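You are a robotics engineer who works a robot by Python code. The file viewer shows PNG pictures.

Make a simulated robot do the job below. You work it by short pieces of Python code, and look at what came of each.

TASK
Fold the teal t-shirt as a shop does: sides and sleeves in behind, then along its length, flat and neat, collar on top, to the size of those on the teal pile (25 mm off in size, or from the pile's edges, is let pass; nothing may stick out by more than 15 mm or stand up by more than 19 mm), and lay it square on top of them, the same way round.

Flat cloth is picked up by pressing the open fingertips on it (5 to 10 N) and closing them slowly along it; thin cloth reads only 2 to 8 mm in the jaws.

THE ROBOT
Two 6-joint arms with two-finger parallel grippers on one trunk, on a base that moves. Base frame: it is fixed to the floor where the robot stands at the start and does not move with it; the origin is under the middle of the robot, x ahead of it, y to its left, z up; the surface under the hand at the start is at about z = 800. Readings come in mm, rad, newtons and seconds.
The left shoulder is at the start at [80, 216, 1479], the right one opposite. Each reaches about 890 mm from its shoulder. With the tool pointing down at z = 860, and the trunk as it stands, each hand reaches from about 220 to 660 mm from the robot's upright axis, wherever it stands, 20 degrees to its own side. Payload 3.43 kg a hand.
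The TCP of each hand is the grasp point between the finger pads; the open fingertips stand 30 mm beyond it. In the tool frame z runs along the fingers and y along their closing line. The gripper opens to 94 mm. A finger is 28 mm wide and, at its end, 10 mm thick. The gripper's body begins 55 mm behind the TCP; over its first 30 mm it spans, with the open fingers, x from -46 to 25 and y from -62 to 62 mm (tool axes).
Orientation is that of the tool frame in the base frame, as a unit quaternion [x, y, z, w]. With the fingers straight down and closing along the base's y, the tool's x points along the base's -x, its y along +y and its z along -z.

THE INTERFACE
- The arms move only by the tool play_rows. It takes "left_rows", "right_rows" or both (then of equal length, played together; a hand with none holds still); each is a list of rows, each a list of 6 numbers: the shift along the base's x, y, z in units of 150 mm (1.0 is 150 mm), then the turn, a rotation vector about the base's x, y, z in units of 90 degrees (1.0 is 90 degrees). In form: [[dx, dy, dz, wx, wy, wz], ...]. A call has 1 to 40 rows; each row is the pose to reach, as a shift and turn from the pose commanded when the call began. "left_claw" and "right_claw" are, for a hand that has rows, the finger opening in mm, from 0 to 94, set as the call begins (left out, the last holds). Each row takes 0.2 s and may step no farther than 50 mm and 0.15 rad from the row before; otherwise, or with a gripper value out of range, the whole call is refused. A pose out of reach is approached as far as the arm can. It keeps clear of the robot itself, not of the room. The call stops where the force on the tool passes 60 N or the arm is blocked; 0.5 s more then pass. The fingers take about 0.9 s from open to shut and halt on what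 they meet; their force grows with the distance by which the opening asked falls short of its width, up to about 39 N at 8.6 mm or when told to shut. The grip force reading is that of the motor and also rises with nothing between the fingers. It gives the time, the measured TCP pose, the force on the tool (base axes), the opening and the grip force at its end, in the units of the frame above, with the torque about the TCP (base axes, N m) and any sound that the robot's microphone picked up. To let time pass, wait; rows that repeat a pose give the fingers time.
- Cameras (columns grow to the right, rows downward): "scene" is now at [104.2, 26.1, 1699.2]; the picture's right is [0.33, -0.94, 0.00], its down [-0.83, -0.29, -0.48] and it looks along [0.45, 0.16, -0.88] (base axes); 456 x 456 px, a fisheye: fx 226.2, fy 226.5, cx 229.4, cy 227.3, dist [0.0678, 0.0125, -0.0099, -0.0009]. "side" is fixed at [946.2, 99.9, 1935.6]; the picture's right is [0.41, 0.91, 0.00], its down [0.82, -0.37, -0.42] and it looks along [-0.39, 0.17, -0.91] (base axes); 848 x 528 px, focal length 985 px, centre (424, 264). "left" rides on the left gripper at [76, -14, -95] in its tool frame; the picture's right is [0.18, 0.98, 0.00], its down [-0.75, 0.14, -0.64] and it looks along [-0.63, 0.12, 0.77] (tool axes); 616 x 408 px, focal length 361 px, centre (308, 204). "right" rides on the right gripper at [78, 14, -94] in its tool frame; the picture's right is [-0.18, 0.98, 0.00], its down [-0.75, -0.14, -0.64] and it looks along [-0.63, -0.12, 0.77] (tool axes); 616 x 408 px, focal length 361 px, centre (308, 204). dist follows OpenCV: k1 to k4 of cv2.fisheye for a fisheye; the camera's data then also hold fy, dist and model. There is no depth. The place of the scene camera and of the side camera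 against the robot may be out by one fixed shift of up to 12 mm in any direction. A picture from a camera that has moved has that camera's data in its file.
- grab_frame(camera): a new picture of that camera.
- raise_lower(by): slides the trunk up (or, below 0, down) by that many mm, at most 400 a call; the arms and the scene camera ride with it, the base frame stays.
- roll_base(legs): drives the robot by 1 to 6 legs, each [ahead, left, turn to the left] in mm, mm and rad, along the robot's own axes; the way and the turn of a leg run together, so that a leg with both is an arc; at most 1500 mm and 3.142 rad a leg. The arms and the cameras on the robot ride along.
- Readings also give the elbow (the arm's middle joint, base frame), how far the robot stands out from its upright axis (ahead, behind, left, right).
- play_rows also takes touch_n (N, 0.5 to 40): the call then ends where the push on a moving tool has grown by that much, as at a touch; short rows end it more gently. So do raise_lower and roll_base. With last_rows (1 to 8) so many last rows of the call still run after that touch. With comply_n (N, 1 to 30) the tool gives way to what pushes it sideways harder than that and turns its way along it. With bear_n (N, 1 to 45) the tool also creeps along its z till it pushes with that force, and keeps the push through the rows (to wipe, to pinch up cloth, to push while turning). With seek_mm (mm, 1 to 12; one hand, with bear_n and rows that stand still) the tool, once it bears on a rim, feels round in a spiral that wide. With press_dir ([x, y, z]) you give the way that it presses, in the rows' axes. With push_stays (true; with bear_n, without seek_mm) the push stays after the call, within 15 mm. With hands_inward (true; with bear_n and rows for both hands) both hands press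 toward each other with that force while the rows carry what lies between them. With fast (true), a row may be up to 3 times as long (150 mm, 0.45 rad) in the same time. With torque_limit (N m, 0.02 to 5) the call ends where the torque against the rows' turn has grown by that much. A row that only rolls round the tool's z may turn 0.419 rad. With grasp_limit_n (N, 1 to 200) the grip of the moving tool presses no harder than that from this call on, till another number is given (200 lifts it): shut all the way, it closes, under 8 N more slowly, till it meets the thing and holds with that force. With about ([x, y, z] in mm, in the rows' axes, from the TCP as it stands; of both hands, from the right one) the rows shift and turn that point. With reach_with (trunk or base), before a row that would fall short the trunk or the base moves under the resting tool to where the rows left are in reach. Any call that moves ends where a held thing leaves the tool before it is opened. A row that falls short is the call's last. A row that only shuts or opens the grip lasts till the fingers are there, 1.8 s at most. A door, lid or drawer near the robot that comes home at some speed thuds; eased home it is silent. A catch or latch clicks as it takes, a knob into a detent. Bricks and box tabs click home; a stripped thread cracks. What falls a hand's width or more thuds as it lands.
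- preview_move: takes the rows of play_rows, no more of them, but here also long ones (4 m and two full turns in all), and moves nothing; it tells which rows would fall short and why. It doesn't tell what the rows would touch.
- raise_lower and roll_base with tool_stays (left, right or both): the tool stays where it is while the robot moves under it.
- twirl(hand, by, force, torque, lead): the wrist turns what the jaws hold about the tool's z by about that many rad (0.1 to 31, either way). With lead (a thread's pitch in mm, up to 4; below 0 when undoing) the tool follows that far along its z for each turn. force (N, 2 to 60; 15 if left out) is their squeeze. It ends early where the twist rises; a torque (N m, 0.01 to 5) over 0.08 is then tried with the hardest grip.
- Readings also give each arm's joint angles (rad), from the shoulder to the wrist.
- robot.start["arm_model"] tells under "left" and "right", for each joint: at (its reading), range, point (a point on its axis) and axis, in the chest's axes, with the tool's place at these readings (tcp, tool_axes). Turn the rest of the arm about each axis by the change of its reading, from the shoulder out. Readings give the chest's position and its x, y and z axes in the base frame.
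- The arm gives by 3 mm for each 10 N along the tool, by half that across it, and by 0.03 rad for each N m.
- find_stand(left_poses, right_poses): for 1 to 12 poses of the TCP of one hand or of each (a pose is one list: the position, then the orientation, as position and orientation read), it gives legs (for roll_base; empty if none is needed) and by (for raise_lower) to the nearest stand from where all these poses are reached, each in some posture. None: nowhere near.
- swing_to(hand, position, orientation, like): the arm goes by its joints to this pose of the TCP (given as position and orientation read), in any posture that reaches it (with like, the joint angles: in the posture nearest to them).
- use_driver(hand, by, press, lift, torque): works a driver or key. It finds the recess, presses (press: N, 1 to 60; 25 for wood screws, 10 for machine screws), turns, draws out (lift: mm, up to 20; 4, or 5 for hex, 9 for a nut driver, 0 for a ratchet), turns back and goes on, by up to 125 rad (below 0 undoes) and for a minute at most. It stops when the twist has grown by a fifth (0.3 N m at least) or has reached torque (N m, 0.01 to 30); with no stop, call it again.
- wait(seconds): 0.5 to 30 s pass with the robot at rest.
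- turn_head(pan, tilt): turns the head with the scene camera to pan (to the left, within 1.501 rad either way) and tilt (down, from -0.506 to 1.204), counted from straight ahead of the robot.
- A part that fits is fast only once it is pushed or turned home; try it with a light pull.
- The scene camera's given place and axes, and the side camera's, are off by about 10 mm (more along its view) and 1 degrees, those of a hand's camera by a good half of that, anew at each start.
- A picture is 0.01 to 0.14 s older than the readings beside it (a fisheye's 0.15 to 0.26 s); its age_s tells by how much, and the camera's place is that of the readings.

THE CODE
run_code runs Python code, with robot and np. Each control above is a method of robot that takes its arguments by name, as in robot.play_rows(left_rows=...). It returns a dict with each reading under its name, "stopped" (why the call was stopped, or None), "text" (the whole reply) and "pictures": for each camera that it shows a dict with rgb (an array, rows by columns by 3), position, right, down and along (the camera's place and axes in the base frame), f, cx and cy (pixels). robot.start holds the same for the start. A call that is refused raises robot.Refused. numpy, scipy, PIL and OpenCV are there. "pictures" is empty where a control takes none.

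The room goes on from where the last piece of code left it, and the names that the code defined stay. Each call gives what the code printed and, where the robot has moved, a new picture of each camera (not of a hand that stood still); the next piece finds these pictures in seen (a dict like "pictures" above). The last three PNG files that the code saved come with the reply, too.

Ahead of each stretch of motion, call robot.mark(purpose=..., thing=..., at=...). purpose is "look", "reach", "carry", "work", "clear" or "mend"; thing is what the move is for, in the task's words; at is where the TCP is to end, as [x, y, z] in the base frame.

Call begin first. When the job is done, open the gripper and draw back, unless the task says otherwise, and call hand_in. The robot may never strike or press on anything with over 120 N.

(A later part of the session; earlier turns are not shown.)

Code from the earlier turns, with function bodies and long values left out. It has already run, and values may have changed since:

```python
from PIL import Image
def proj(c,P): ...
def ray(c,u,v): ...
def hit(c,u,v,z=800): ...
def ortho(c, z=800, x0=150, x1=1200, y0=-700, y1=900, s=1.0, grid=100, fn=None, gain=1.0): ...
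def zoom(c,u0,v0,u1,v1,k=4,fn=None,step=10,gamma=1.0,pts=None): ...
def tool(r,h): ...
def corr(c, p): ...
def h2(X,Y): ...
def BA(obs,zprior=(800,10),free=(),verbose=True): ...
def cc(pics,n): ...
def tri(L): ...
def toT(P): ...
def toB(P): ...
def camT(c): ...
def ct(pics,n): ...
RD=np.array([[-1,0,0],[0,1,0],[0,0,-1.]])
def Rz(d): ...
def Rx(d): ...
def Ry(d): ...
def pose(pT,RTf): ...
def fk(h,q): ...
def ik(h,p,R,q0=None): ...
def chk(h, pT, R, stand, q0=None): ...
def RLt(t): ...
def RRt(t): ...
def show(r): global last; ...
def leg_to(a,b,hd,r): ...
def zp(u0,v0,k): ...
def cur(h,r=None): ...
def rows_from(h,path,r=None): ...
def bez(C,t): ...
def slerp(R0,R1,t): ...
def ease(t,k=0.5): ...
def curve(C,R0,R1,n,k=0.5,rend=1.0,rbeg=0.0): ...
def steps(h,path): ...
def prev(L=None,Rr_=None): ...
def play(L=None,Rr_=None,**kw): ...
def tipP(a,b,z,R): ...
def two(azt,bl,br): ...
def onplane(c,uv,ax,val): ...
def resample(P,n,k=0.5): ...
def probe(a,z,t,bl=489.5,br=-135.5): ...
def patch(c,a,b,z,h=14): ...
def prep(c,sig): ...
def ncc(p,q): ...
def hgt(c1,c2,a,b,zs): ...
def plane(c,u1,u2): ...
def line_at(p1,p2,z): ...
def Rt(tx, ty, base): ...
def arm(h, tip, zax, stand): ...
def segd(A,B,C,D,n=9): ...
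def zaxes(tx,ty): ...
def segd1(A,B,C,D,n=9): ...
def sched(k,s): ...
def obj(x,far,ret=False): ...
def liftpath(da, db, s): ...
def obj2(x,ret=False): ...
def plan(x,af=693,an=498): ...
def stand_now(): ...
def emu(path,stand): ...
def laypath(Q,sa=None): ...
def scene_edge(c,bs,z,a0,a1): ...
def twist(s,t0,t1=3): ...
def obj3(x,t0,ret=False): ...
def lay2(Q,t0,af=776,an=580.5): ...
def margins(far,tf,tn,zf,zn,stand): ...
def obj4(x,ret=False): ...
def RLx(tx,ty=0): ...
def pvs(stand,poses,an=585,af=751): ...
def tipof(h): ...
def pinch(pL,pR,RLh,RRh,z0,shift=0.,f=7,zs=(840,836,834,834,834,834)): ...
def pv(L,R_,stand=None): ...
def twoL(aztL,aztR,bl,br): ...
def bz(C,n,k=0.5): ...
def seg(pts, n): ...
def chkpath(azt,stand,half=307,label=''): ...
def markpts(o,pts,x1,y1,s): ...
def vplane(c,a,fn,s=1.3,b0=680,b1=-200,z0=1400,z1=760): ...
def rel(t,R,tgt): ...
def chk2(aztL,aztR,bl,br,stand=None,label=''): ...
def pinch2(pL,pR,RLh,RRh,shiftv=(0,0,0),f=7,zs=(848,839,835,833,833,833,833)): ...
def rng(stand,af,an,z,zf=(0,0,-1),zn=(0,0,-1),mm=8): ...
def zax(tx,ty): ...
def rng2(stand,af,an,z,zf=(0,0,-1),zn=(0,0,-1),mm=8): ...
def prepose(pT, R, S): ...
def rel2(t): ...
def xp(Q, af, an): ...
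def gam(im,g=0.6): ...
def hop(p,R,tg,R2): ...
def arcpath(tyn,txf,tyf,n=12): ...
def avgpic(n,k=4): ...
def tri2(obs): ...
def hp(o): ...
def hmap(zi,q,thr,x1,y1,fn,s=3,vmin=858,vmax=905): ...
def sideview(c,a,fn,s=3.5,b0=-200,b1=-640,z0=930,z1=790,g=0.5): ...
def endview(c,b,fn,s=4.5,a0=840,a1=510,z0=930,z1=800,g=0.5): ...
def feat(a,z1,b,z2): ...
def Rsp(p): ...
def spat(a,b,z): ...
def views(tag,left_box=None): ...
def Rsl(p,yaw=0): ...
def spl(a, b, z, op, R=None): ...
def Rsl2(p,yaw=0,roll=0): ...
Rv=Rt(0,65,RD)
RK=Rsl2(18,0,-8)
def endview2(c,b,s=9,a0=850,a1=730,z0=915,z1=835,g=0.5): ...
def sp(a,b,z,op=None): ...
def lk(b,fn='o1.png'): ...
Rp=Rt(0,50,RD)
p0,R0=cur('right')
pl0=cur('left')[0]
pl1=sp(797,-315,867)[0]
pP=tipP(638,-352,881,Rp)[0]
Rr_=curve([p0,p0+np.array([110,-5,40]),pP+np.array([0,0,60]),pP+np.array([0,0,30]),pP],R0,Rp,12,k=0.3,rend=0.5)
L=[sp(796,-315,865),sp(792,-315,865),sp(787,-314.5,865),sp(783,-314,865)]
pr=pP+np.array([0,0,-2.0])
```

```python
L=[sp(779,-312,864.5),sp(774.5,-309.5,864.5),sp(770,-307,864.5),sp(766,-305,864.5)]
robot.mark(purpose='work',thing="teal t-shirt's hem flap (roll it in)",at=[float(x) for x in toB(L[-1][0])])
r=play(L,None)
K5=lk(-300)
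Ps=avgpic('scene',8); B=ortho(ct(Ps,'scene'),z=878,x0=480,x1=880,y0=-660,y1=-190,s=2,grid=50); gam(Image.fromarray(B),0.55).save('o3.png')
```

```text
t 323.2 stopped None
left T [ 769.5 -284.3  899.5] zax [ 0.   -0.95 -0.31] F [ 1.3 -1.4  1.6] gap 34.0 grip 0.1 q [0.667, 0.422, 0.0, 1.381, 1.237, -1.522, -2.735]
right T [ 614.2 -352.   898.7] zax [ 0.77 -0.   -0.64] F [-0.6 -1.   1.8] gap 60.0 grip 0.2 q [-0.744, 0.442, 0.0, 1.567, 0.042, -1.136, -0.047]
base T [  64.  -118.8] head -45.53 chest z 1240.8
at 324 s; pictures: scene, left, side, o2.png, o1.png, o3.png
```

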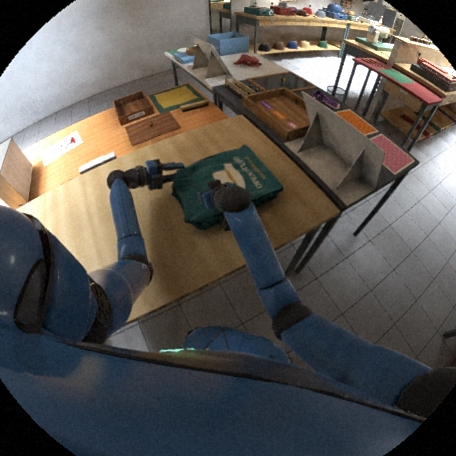

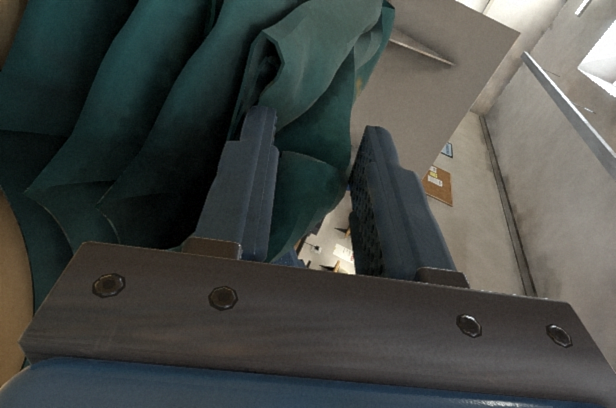

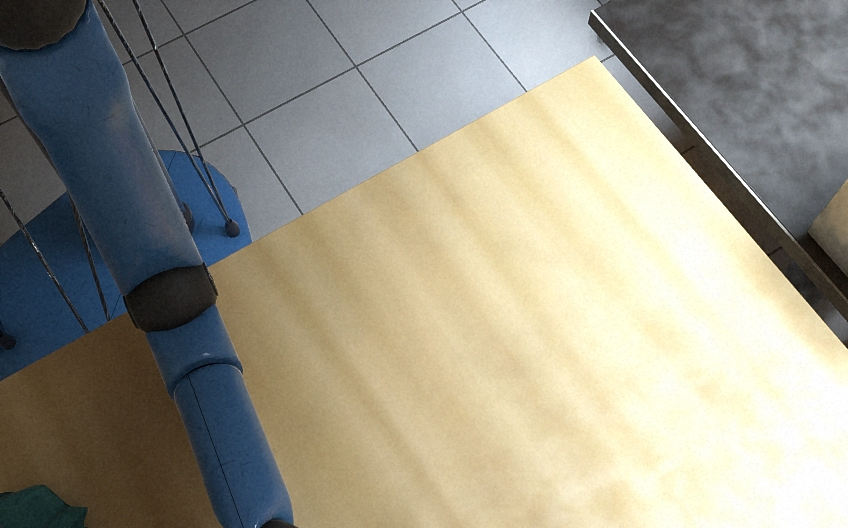

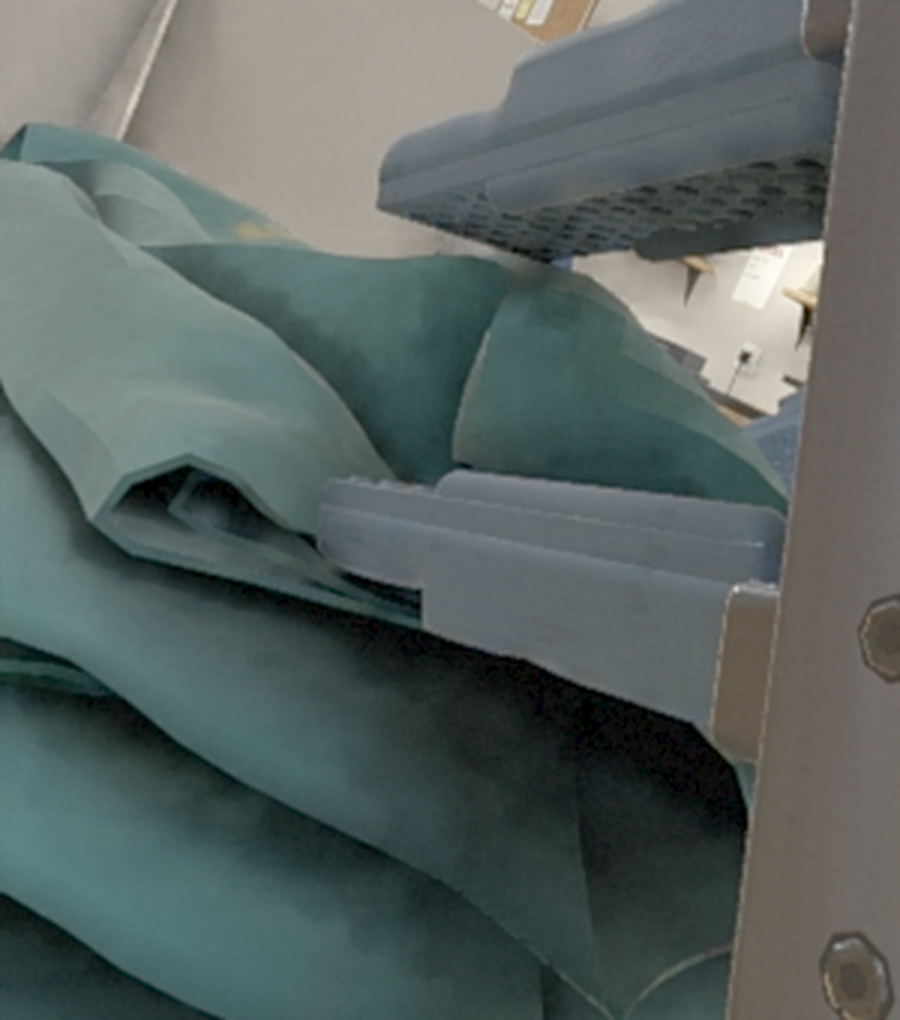

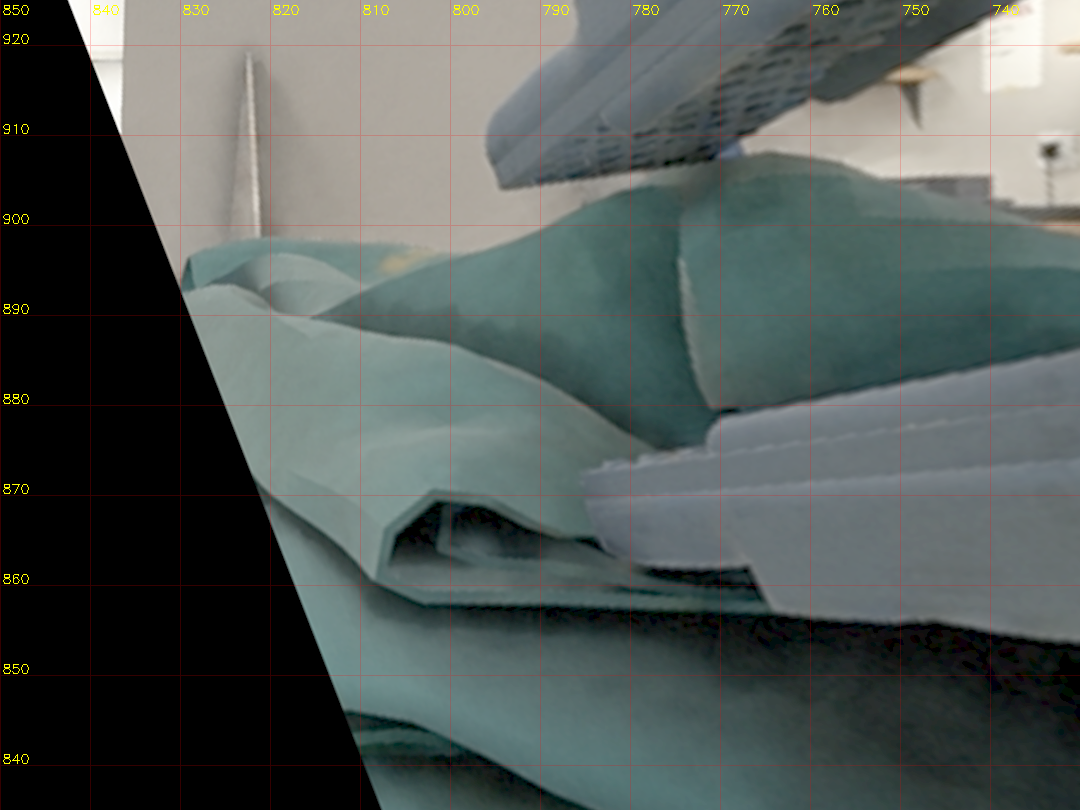

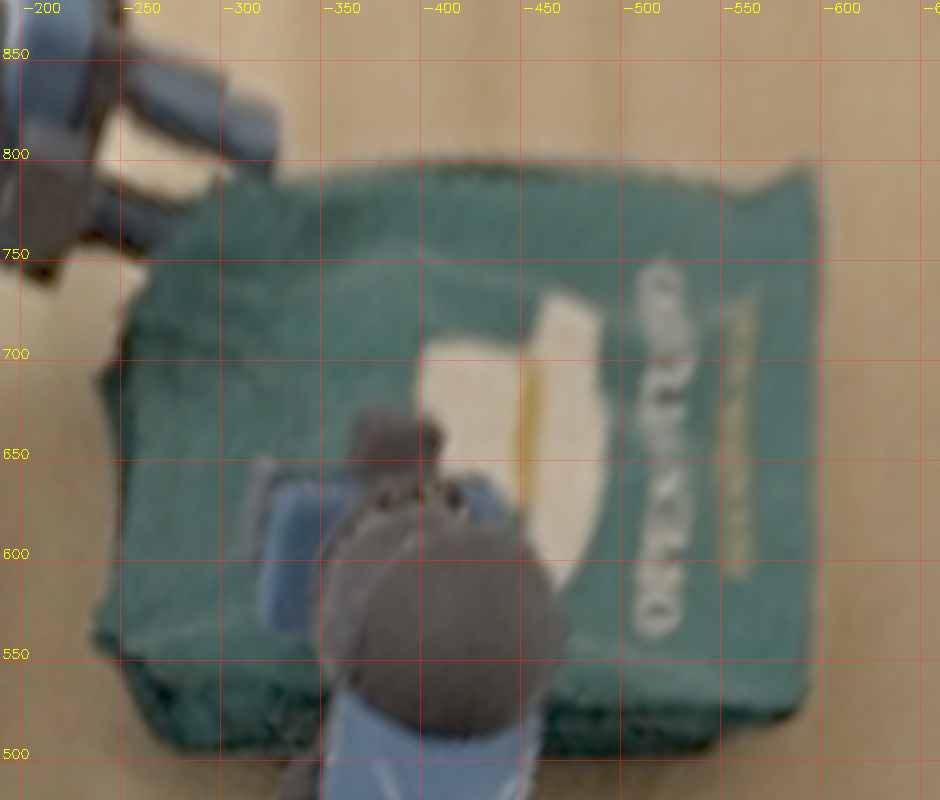

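```python
L=[sp(766,-303.5,870),sp(769,-300,876),sp(775,-295,880),sp(782,-290,883),sp(789,-285,885),sp(794,-281,886)]
robot.mark(purpose='work',thing="teal t-shirt's far shoulder (lay it back)",at=[float(x) for x in toB(L[-1][0])])
r=play(L,None)
K6=lk(-280)
Ps=avgpic('scene',8); B=ortho(ct(Ps,'scene'),z=878,x0=480,x1=880,y0=-660,y1=-190,s=2,grid=50); gam(Image.fromarray(B),0.55).save('o3.png')
```

```text
t 325.1 stopped None
left T [ 798.  -261.3  919.7] zax [-0.01 -0.95 -0.31] F [-1.2  0.4  0.4] gap 34.4 grip 0.1 q [0.716, 0.511, 0.0, 1.302, 1.248, -1.578, -2.754]
right T [ 614.5 -352.   898.6] zax [ 0.77 -0.   -0.64] F [-0.8 -0.9  1.9] gap 60.0 grip 0.0 q [-0.744, 0.442, 0.0, 1.567, 0.042, -1.136, -0.047]
base T [  64.  -118.8] head -45.53 chest z 1240.8
at 325 s; pictures: scene, left, side, o2.png, o1.png, o3.png
```

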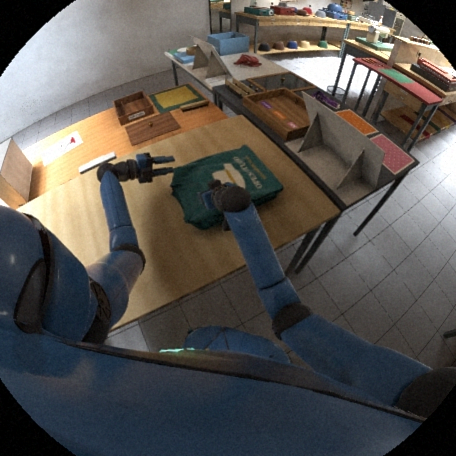

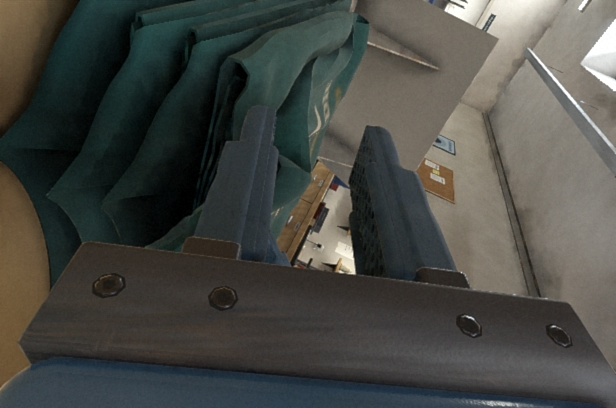

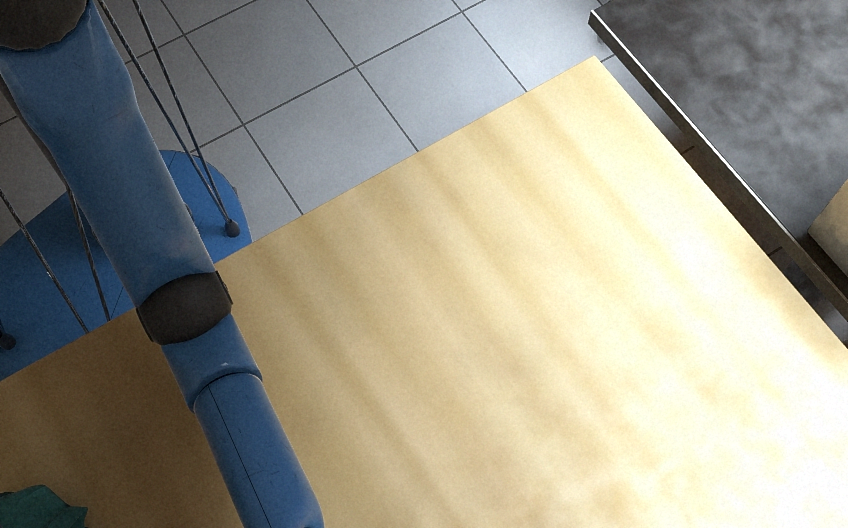

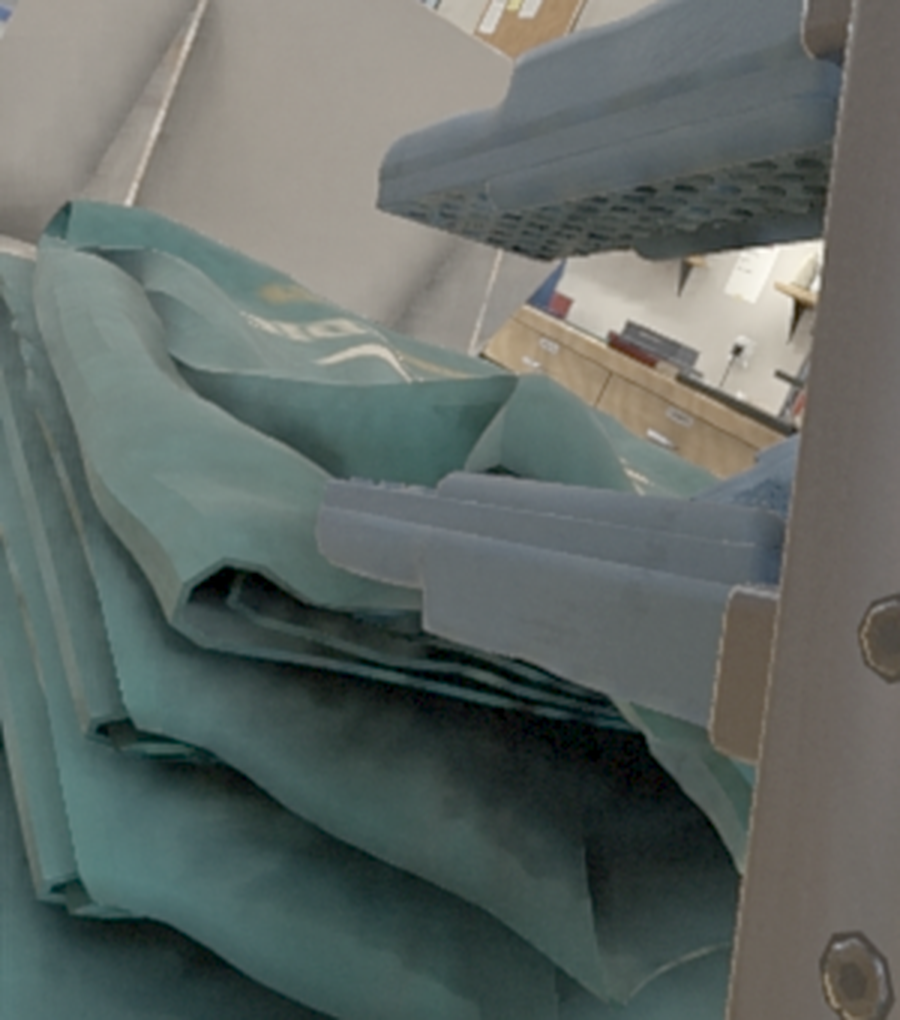

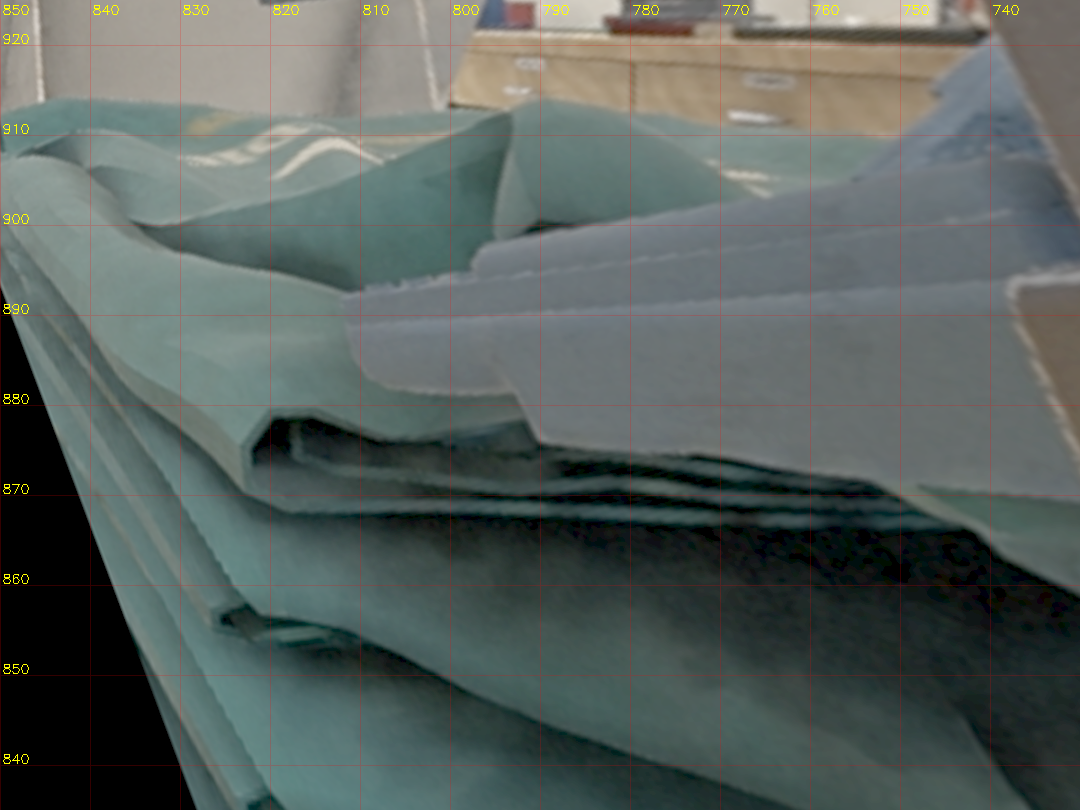

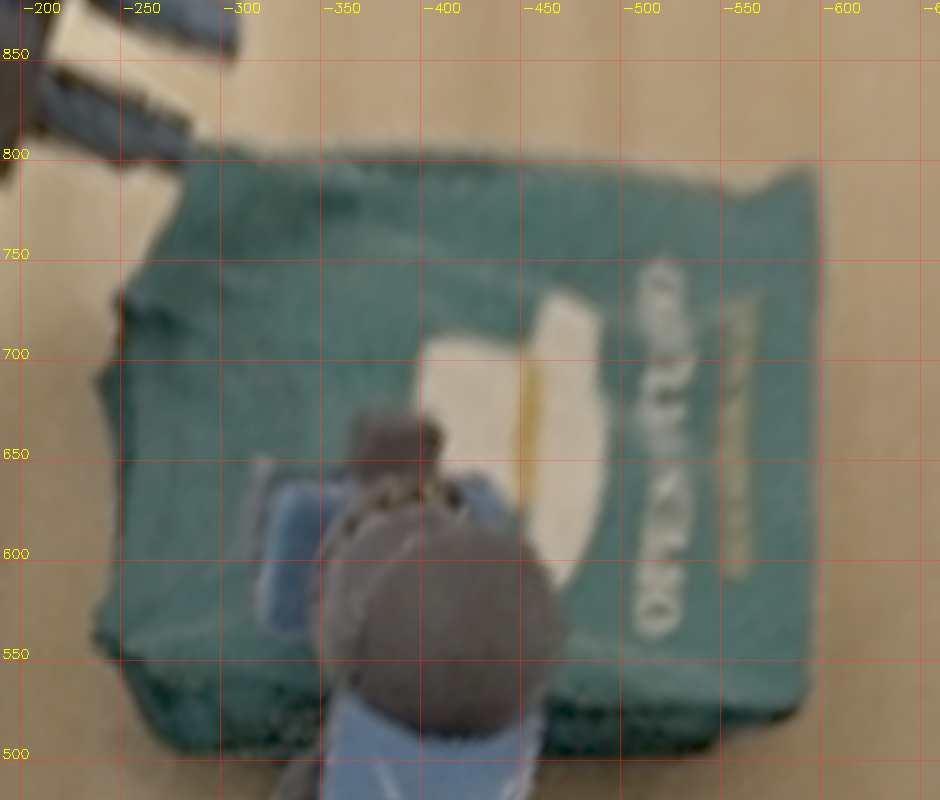

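```python
pc=cur('left')[0]
pg=spl(792,-294,894,4,RK)[0]; print(pc.round(1),pg.round(1))
L=[(pc+(pg-pc)*t,RK) for t in (0.15,0.45,0.8,1,1)]
robot.mark(purpose='reach',thing="teal t-shirt's far shoulder",at=[float(x) for x in toB(pg)])
r=play(L,None,left_claw=0,grasp_limit_n=15)
K7=lk(-285)
```

```text
[ 798.  -261.3  919.7] [ 793.7 -269.1  914.6]
t 326.6 stopped None
left T [ 793.4 -268.7  914.8] zax [ 0.   -0.95 -0.31] F [-1.6  0.5  0.3] gap 10.3 grip 0.1 q [0.702, 0.494, 0.0, 1.314, 1.244, -1.557, -2.744]
right T [ 614.4 -352.   898.6] zax [ 0.77 -0.   -0.64] F [-0.7 -0.9  1.8] gap 60.0 grip 0.1 q [-0.745, 0.442, 0.0, 1.567, 0.042, -1.136, -0.047]
base T [  64.  -118.8] head -45.53 chest z 1240.8
at 327 s; pictures: scene, left, side, o2.png, o1.png
```

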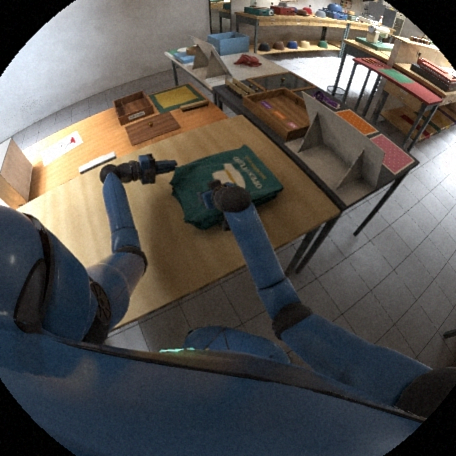

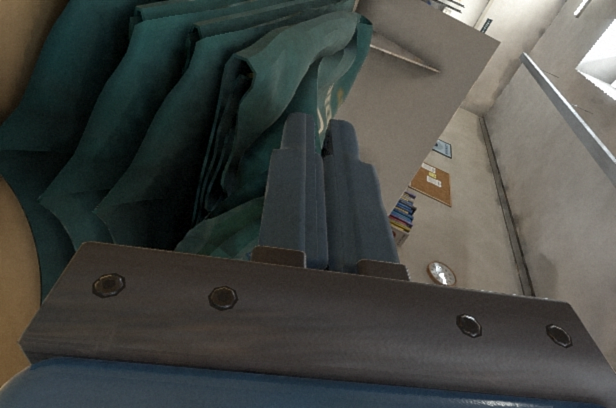

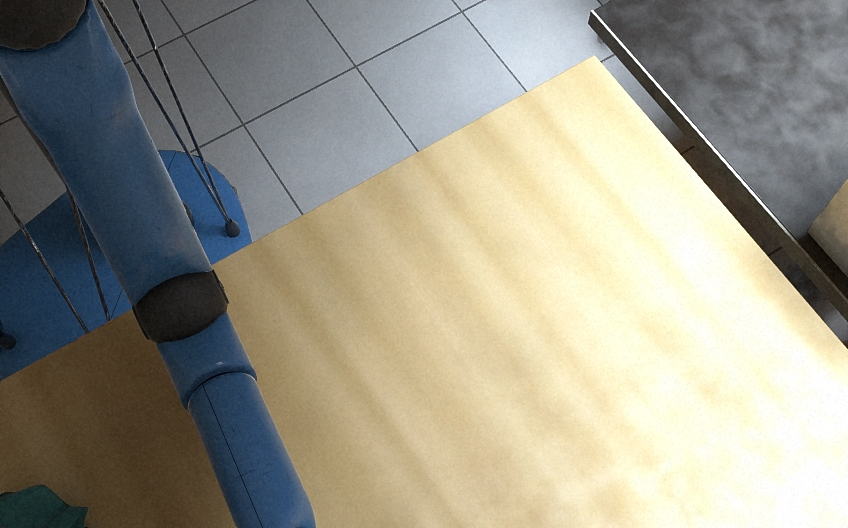

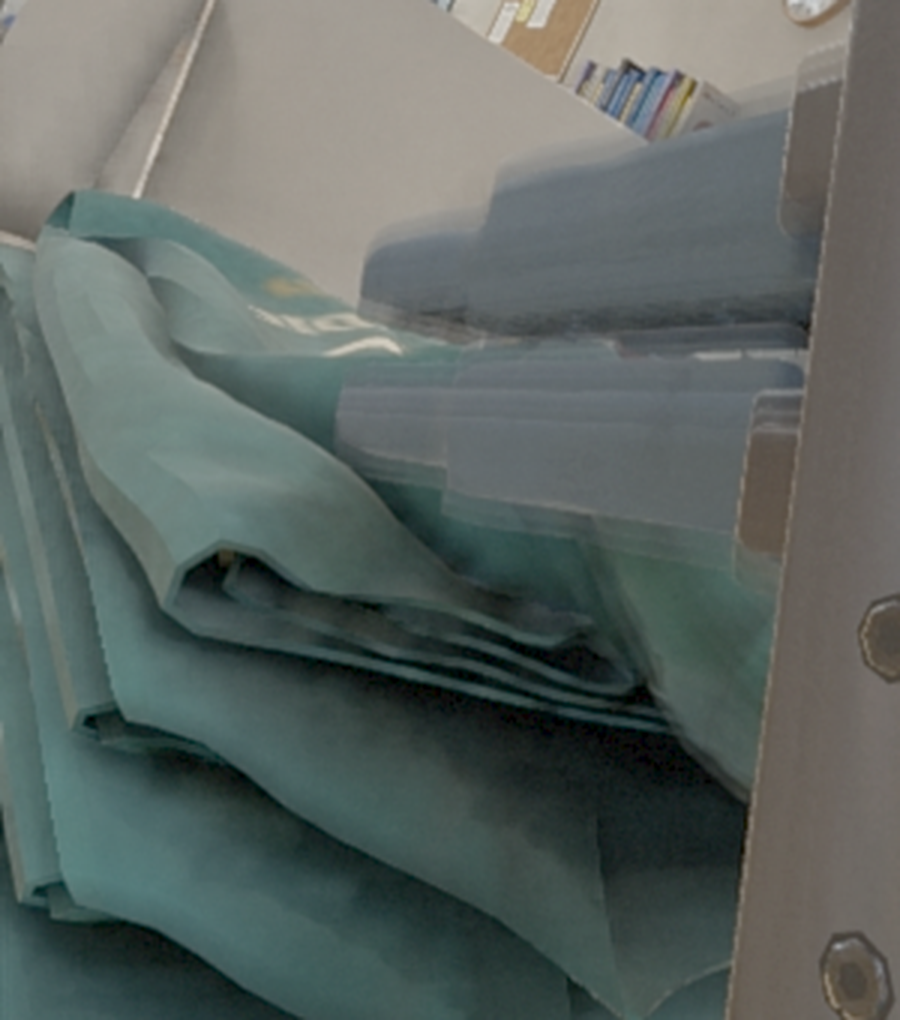

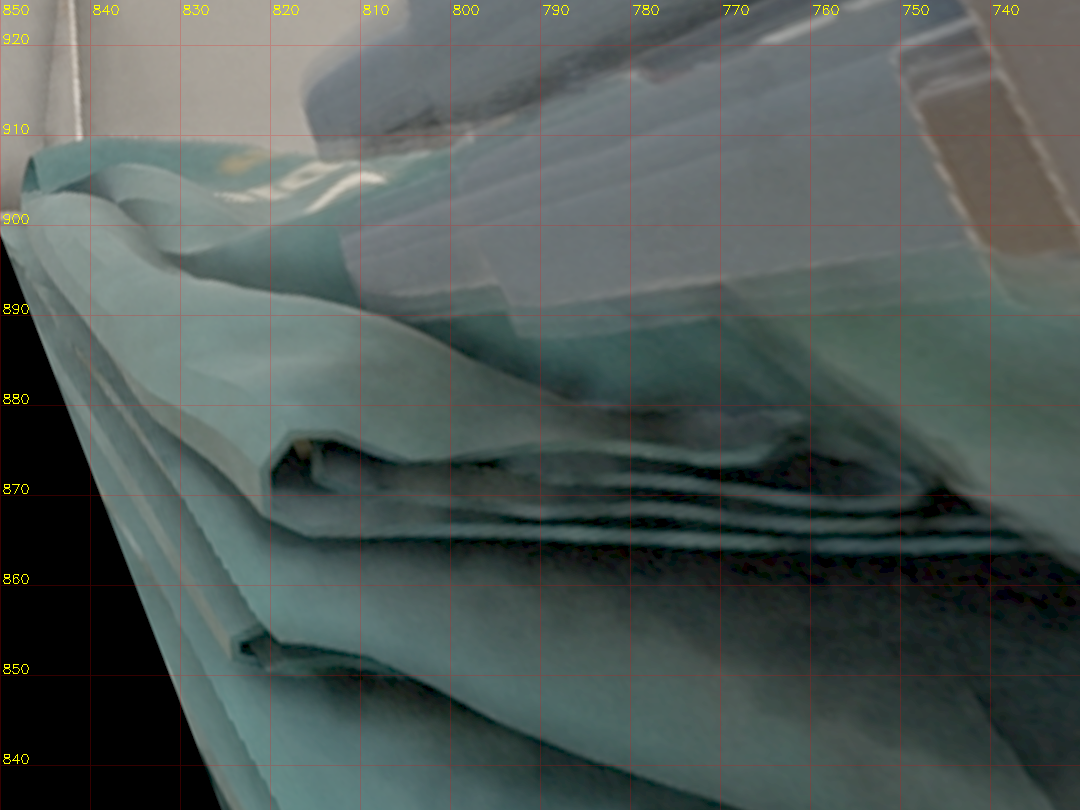

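```python
r=robot.grab_frame(camera='left'); print({k:r[k] for k in r if k not in ('pictures','text')}.keys()); print(r['text'][:500])
K7=lk(-285)
Ps=avgpic('scene',8); B=ortho(ct(Ps,'scene'),z=878,x0=480,x1=880,y0=-660,y1=-190,s=2,grid=50); gam(Image.fromarray(B),0.55).save('o3.png')
```

```text
dict_keys(['stopped', 'taken'])
taken
at 328 s; pictures: o2.png, o1.png, o3.png
```

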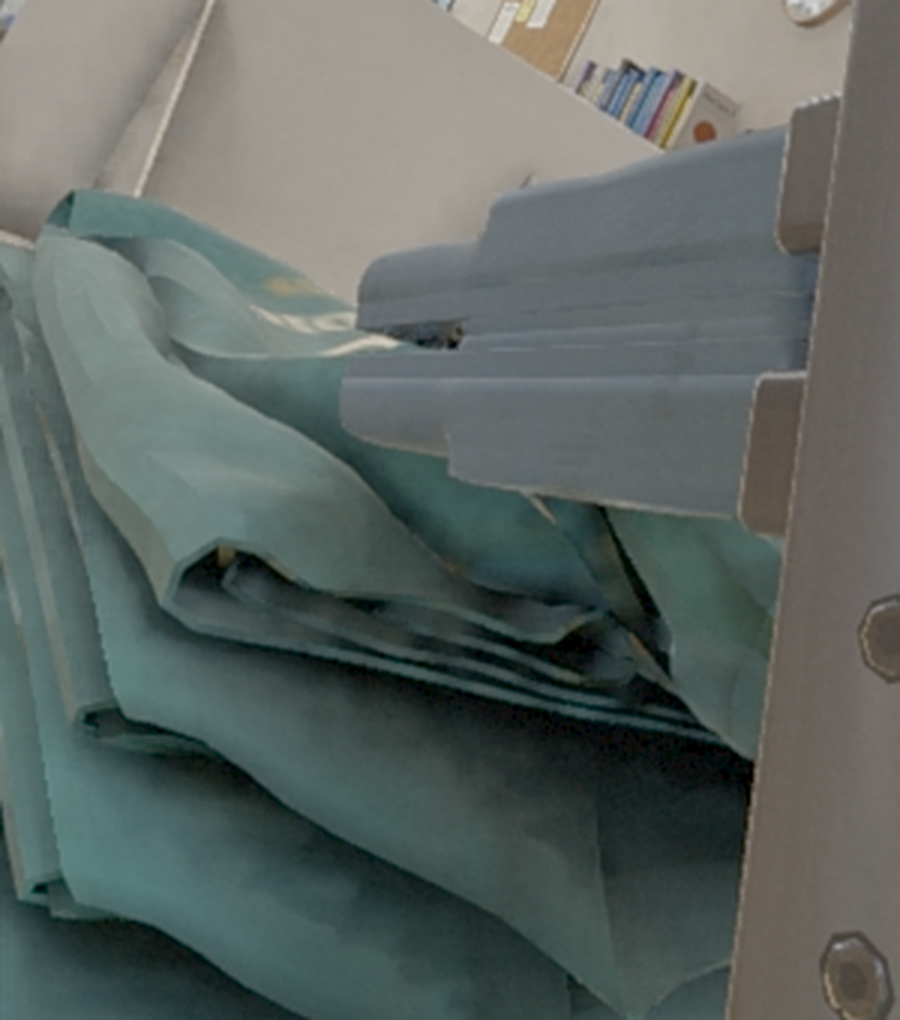

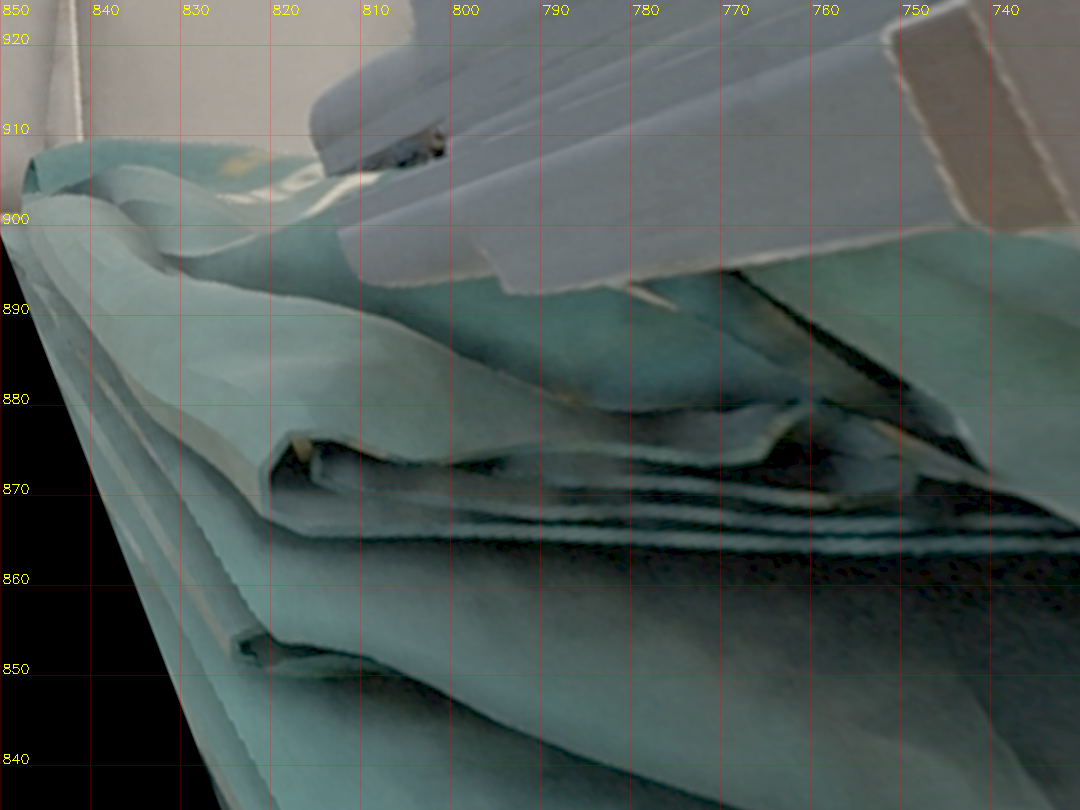

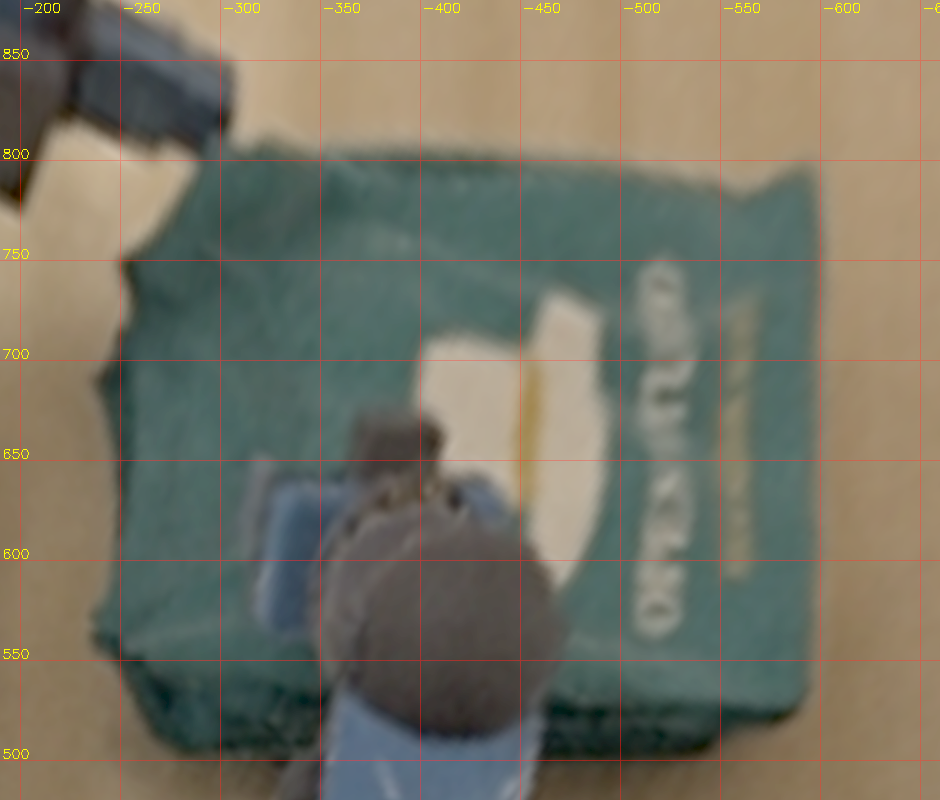

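```python
def sc(a,b,z): return spl(a,b,z,4,RK)
L=[sc(796,-291,892),sc(801,-286,889),sc(806,-281,885),sc(810,-277,882)]
robot.mark(purpose='work',thing="teal t-shirt's far shoulder (draw the edge straight)",at=[float(x) for x in toB(L[-1][0])])
r=play(L,None)
K8=lk(-285)
Ps=avgpic('scene',8); B=ortho(ct(Ps,'scene'),z=878,x0=480,x1=880,y0=-660,y1=-190,s=2,grid=50); gam(Image.fromarray(B),0.55).save('o3.png')
```

```text
t 329.5 stopped None
left T [ 811.8 -252.6  902.9] zax [ 0.   -0.95 -0.31] F [-0.4  0.5  0.1] gap 1.9 grip 16.2 q [0.735, 0.545, 0.0, 1.19, 1.253, -1.564, -2.822]
right T [ 614.4 -352.   898.7] zax [ 0.77 -0.   -0.64] F [-0.5 -0.8  1.9] gap 60.0 grip 0.4 q [-0.745, 0.442, 0.0, 1.567, 0.042, -1.136, -0.047]
base T [  64.  -118.8] head -45.53 chest z 1240.8
at 330 s; pictures: scene, left, side, o2.png, o1.png, o3.png
```

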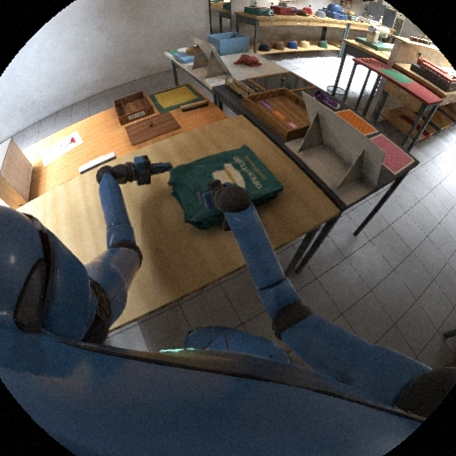

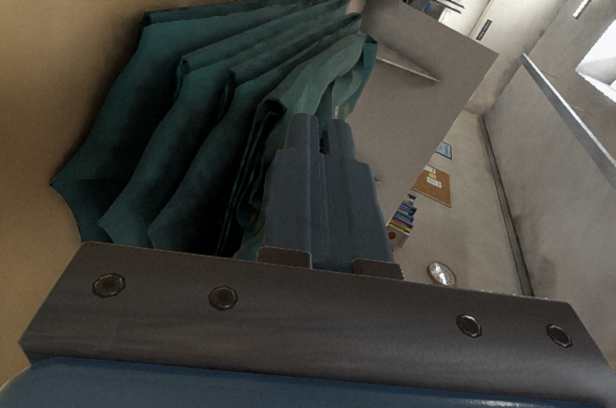

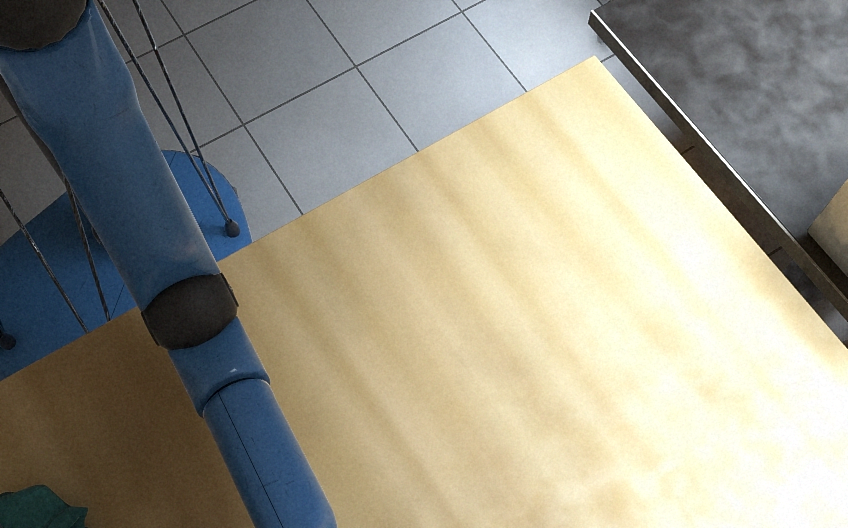

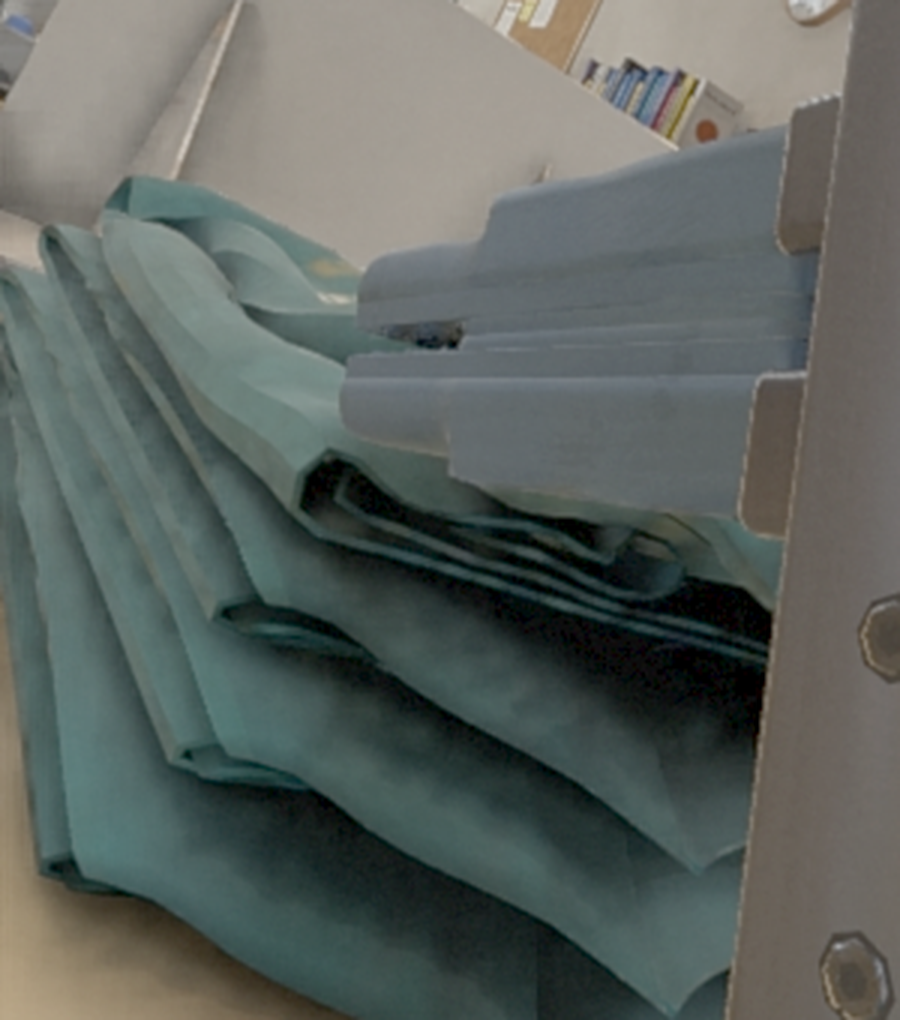

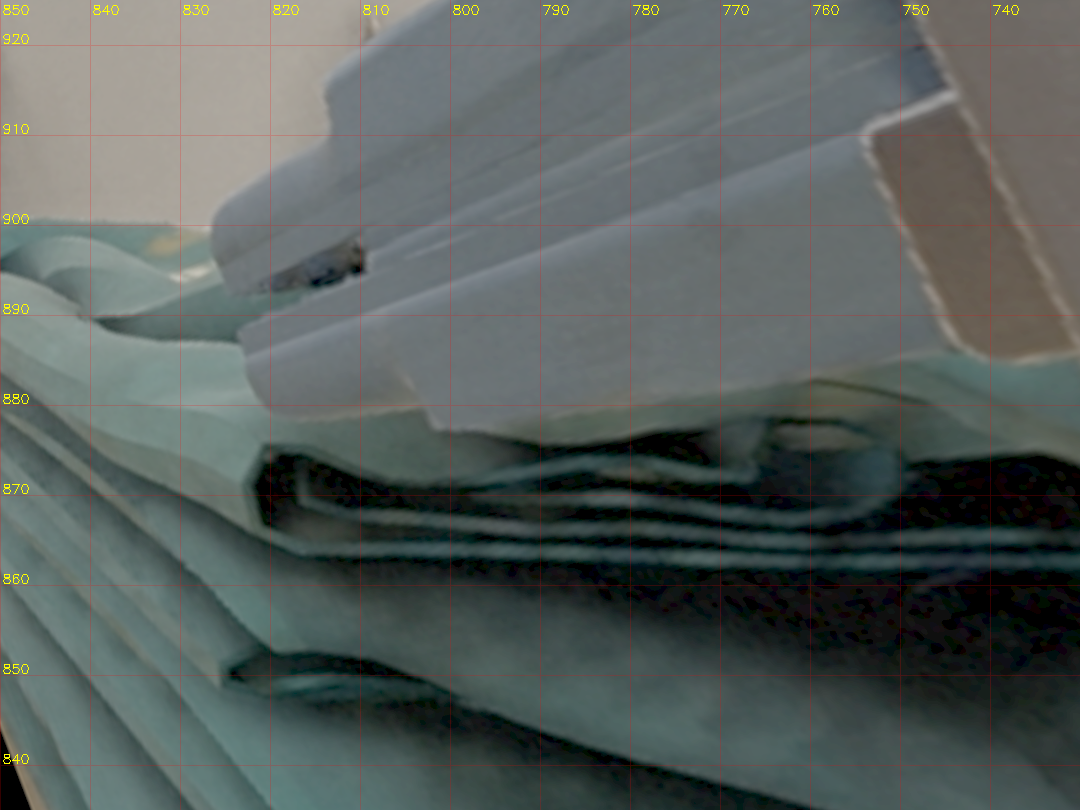

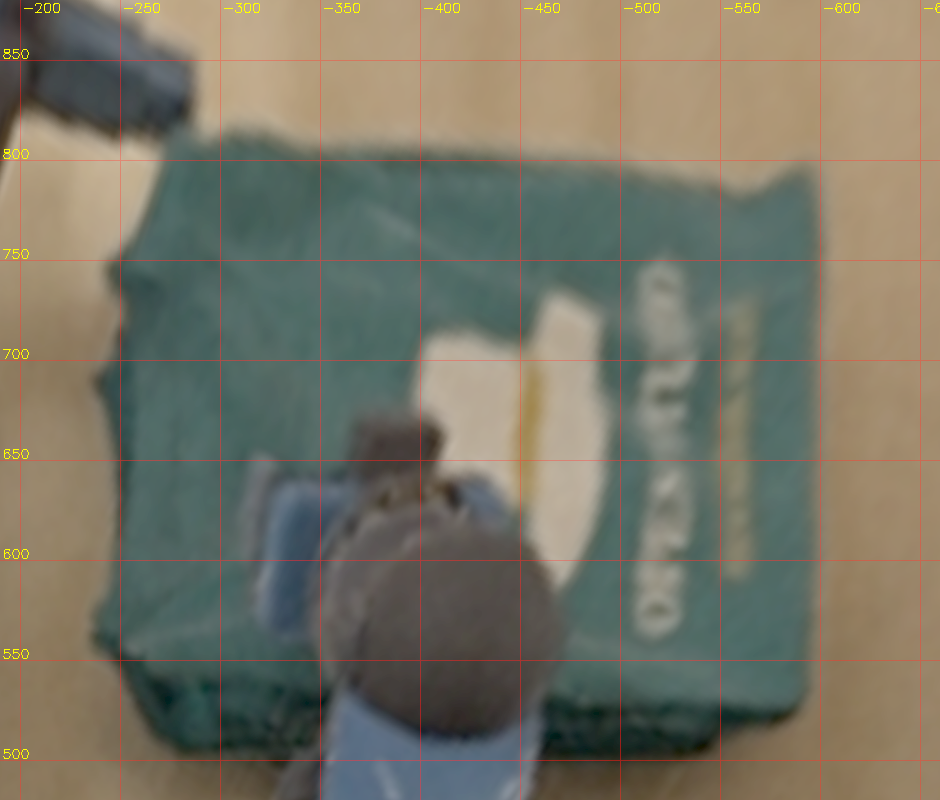

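```python
p0,R0=cur('right'); pV=np.array([420,-380,935.])
Rr_=curve([p0,p0+np.array([0,0,40]),p0+np.array([-30,0,60]),pV+np.array([70,0,40]),pV],R0,Rv,11,k=0.3,rbeg=0.4)
a0_,a1_=sc(810,-277,882)[0],sc(817,-270,880)[0]
L=[(a0_,RK)]*5+[(a0_+(a1_-a0_)*t,RK) for t in (0.15,0.35,0.55,0.75,0.9,1)]
print(steps('right',Rr_),[(p+30*R[:,2]+14*R[:,0]).round(0).tolist() for p,R in Rr_])
robot.mark(purpose='work',thing="teal t-shirt's far shoulder (draw the edge straight)",at=[float(x) for x in toB(a1_)])
r=play(L,Rr_,right_claw=94)
K9=lk(-285)
Ps=avgpic('scene',8); B=ortho(ct(Ps,'scene'),z=878,x0=480,x1=880,y0=-660,y1=-190,s=2,grid=50); gam(Image.fromarray(B),0.55).save('o3.png')
Pr=avgpic('right',6); sideview(ct(Pr,'right'),545,'o1.png',s=3.2,b0=-220,b1=-620,z0=940,z1=820,g=0.4)
```

```text
[28.717  0.04 ] [[627.0, -352.0, 879.0], [624.0, -352.0, 891.0], [616.0, -353.0, 901.0], [603.0, -355.0, 911.0], [586.0, -359.0, 920.0], [564.0, -363.0, 926.0], [538.0, -368.0, 929.0], [511.0, -373.0, 929.0], [484.0, -377.0, 925.0], [461.0, -379.0, 918.0], [441.0, -380.0, 910.0]]
t 332.8 stopped None
left T [ 818.5 -245.   900.2] zax [ 0.   -0.95 -0.32] F [-1.3  0.3 -0.2] gap 1.9 grip 16.7 q [0.749, 0.564, 0.0, 1.159, 1.248, -1.573, -2.845]
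right T [ 420.6 -380.1  934.4] zax [ 0.91  0.   -0.42] F [-1.5  0.5 -2.1] gap 94.0 grip 0.0 q [-0.6, -0.134, 0.0, 2.29, 0.208, -1.035, -0.187]
base T [  64.  -118.8] head -45.53 chest z 1240.8
at 333 s; pictures: scene, right, left, side, o2.png, o3.png, o1.png
```

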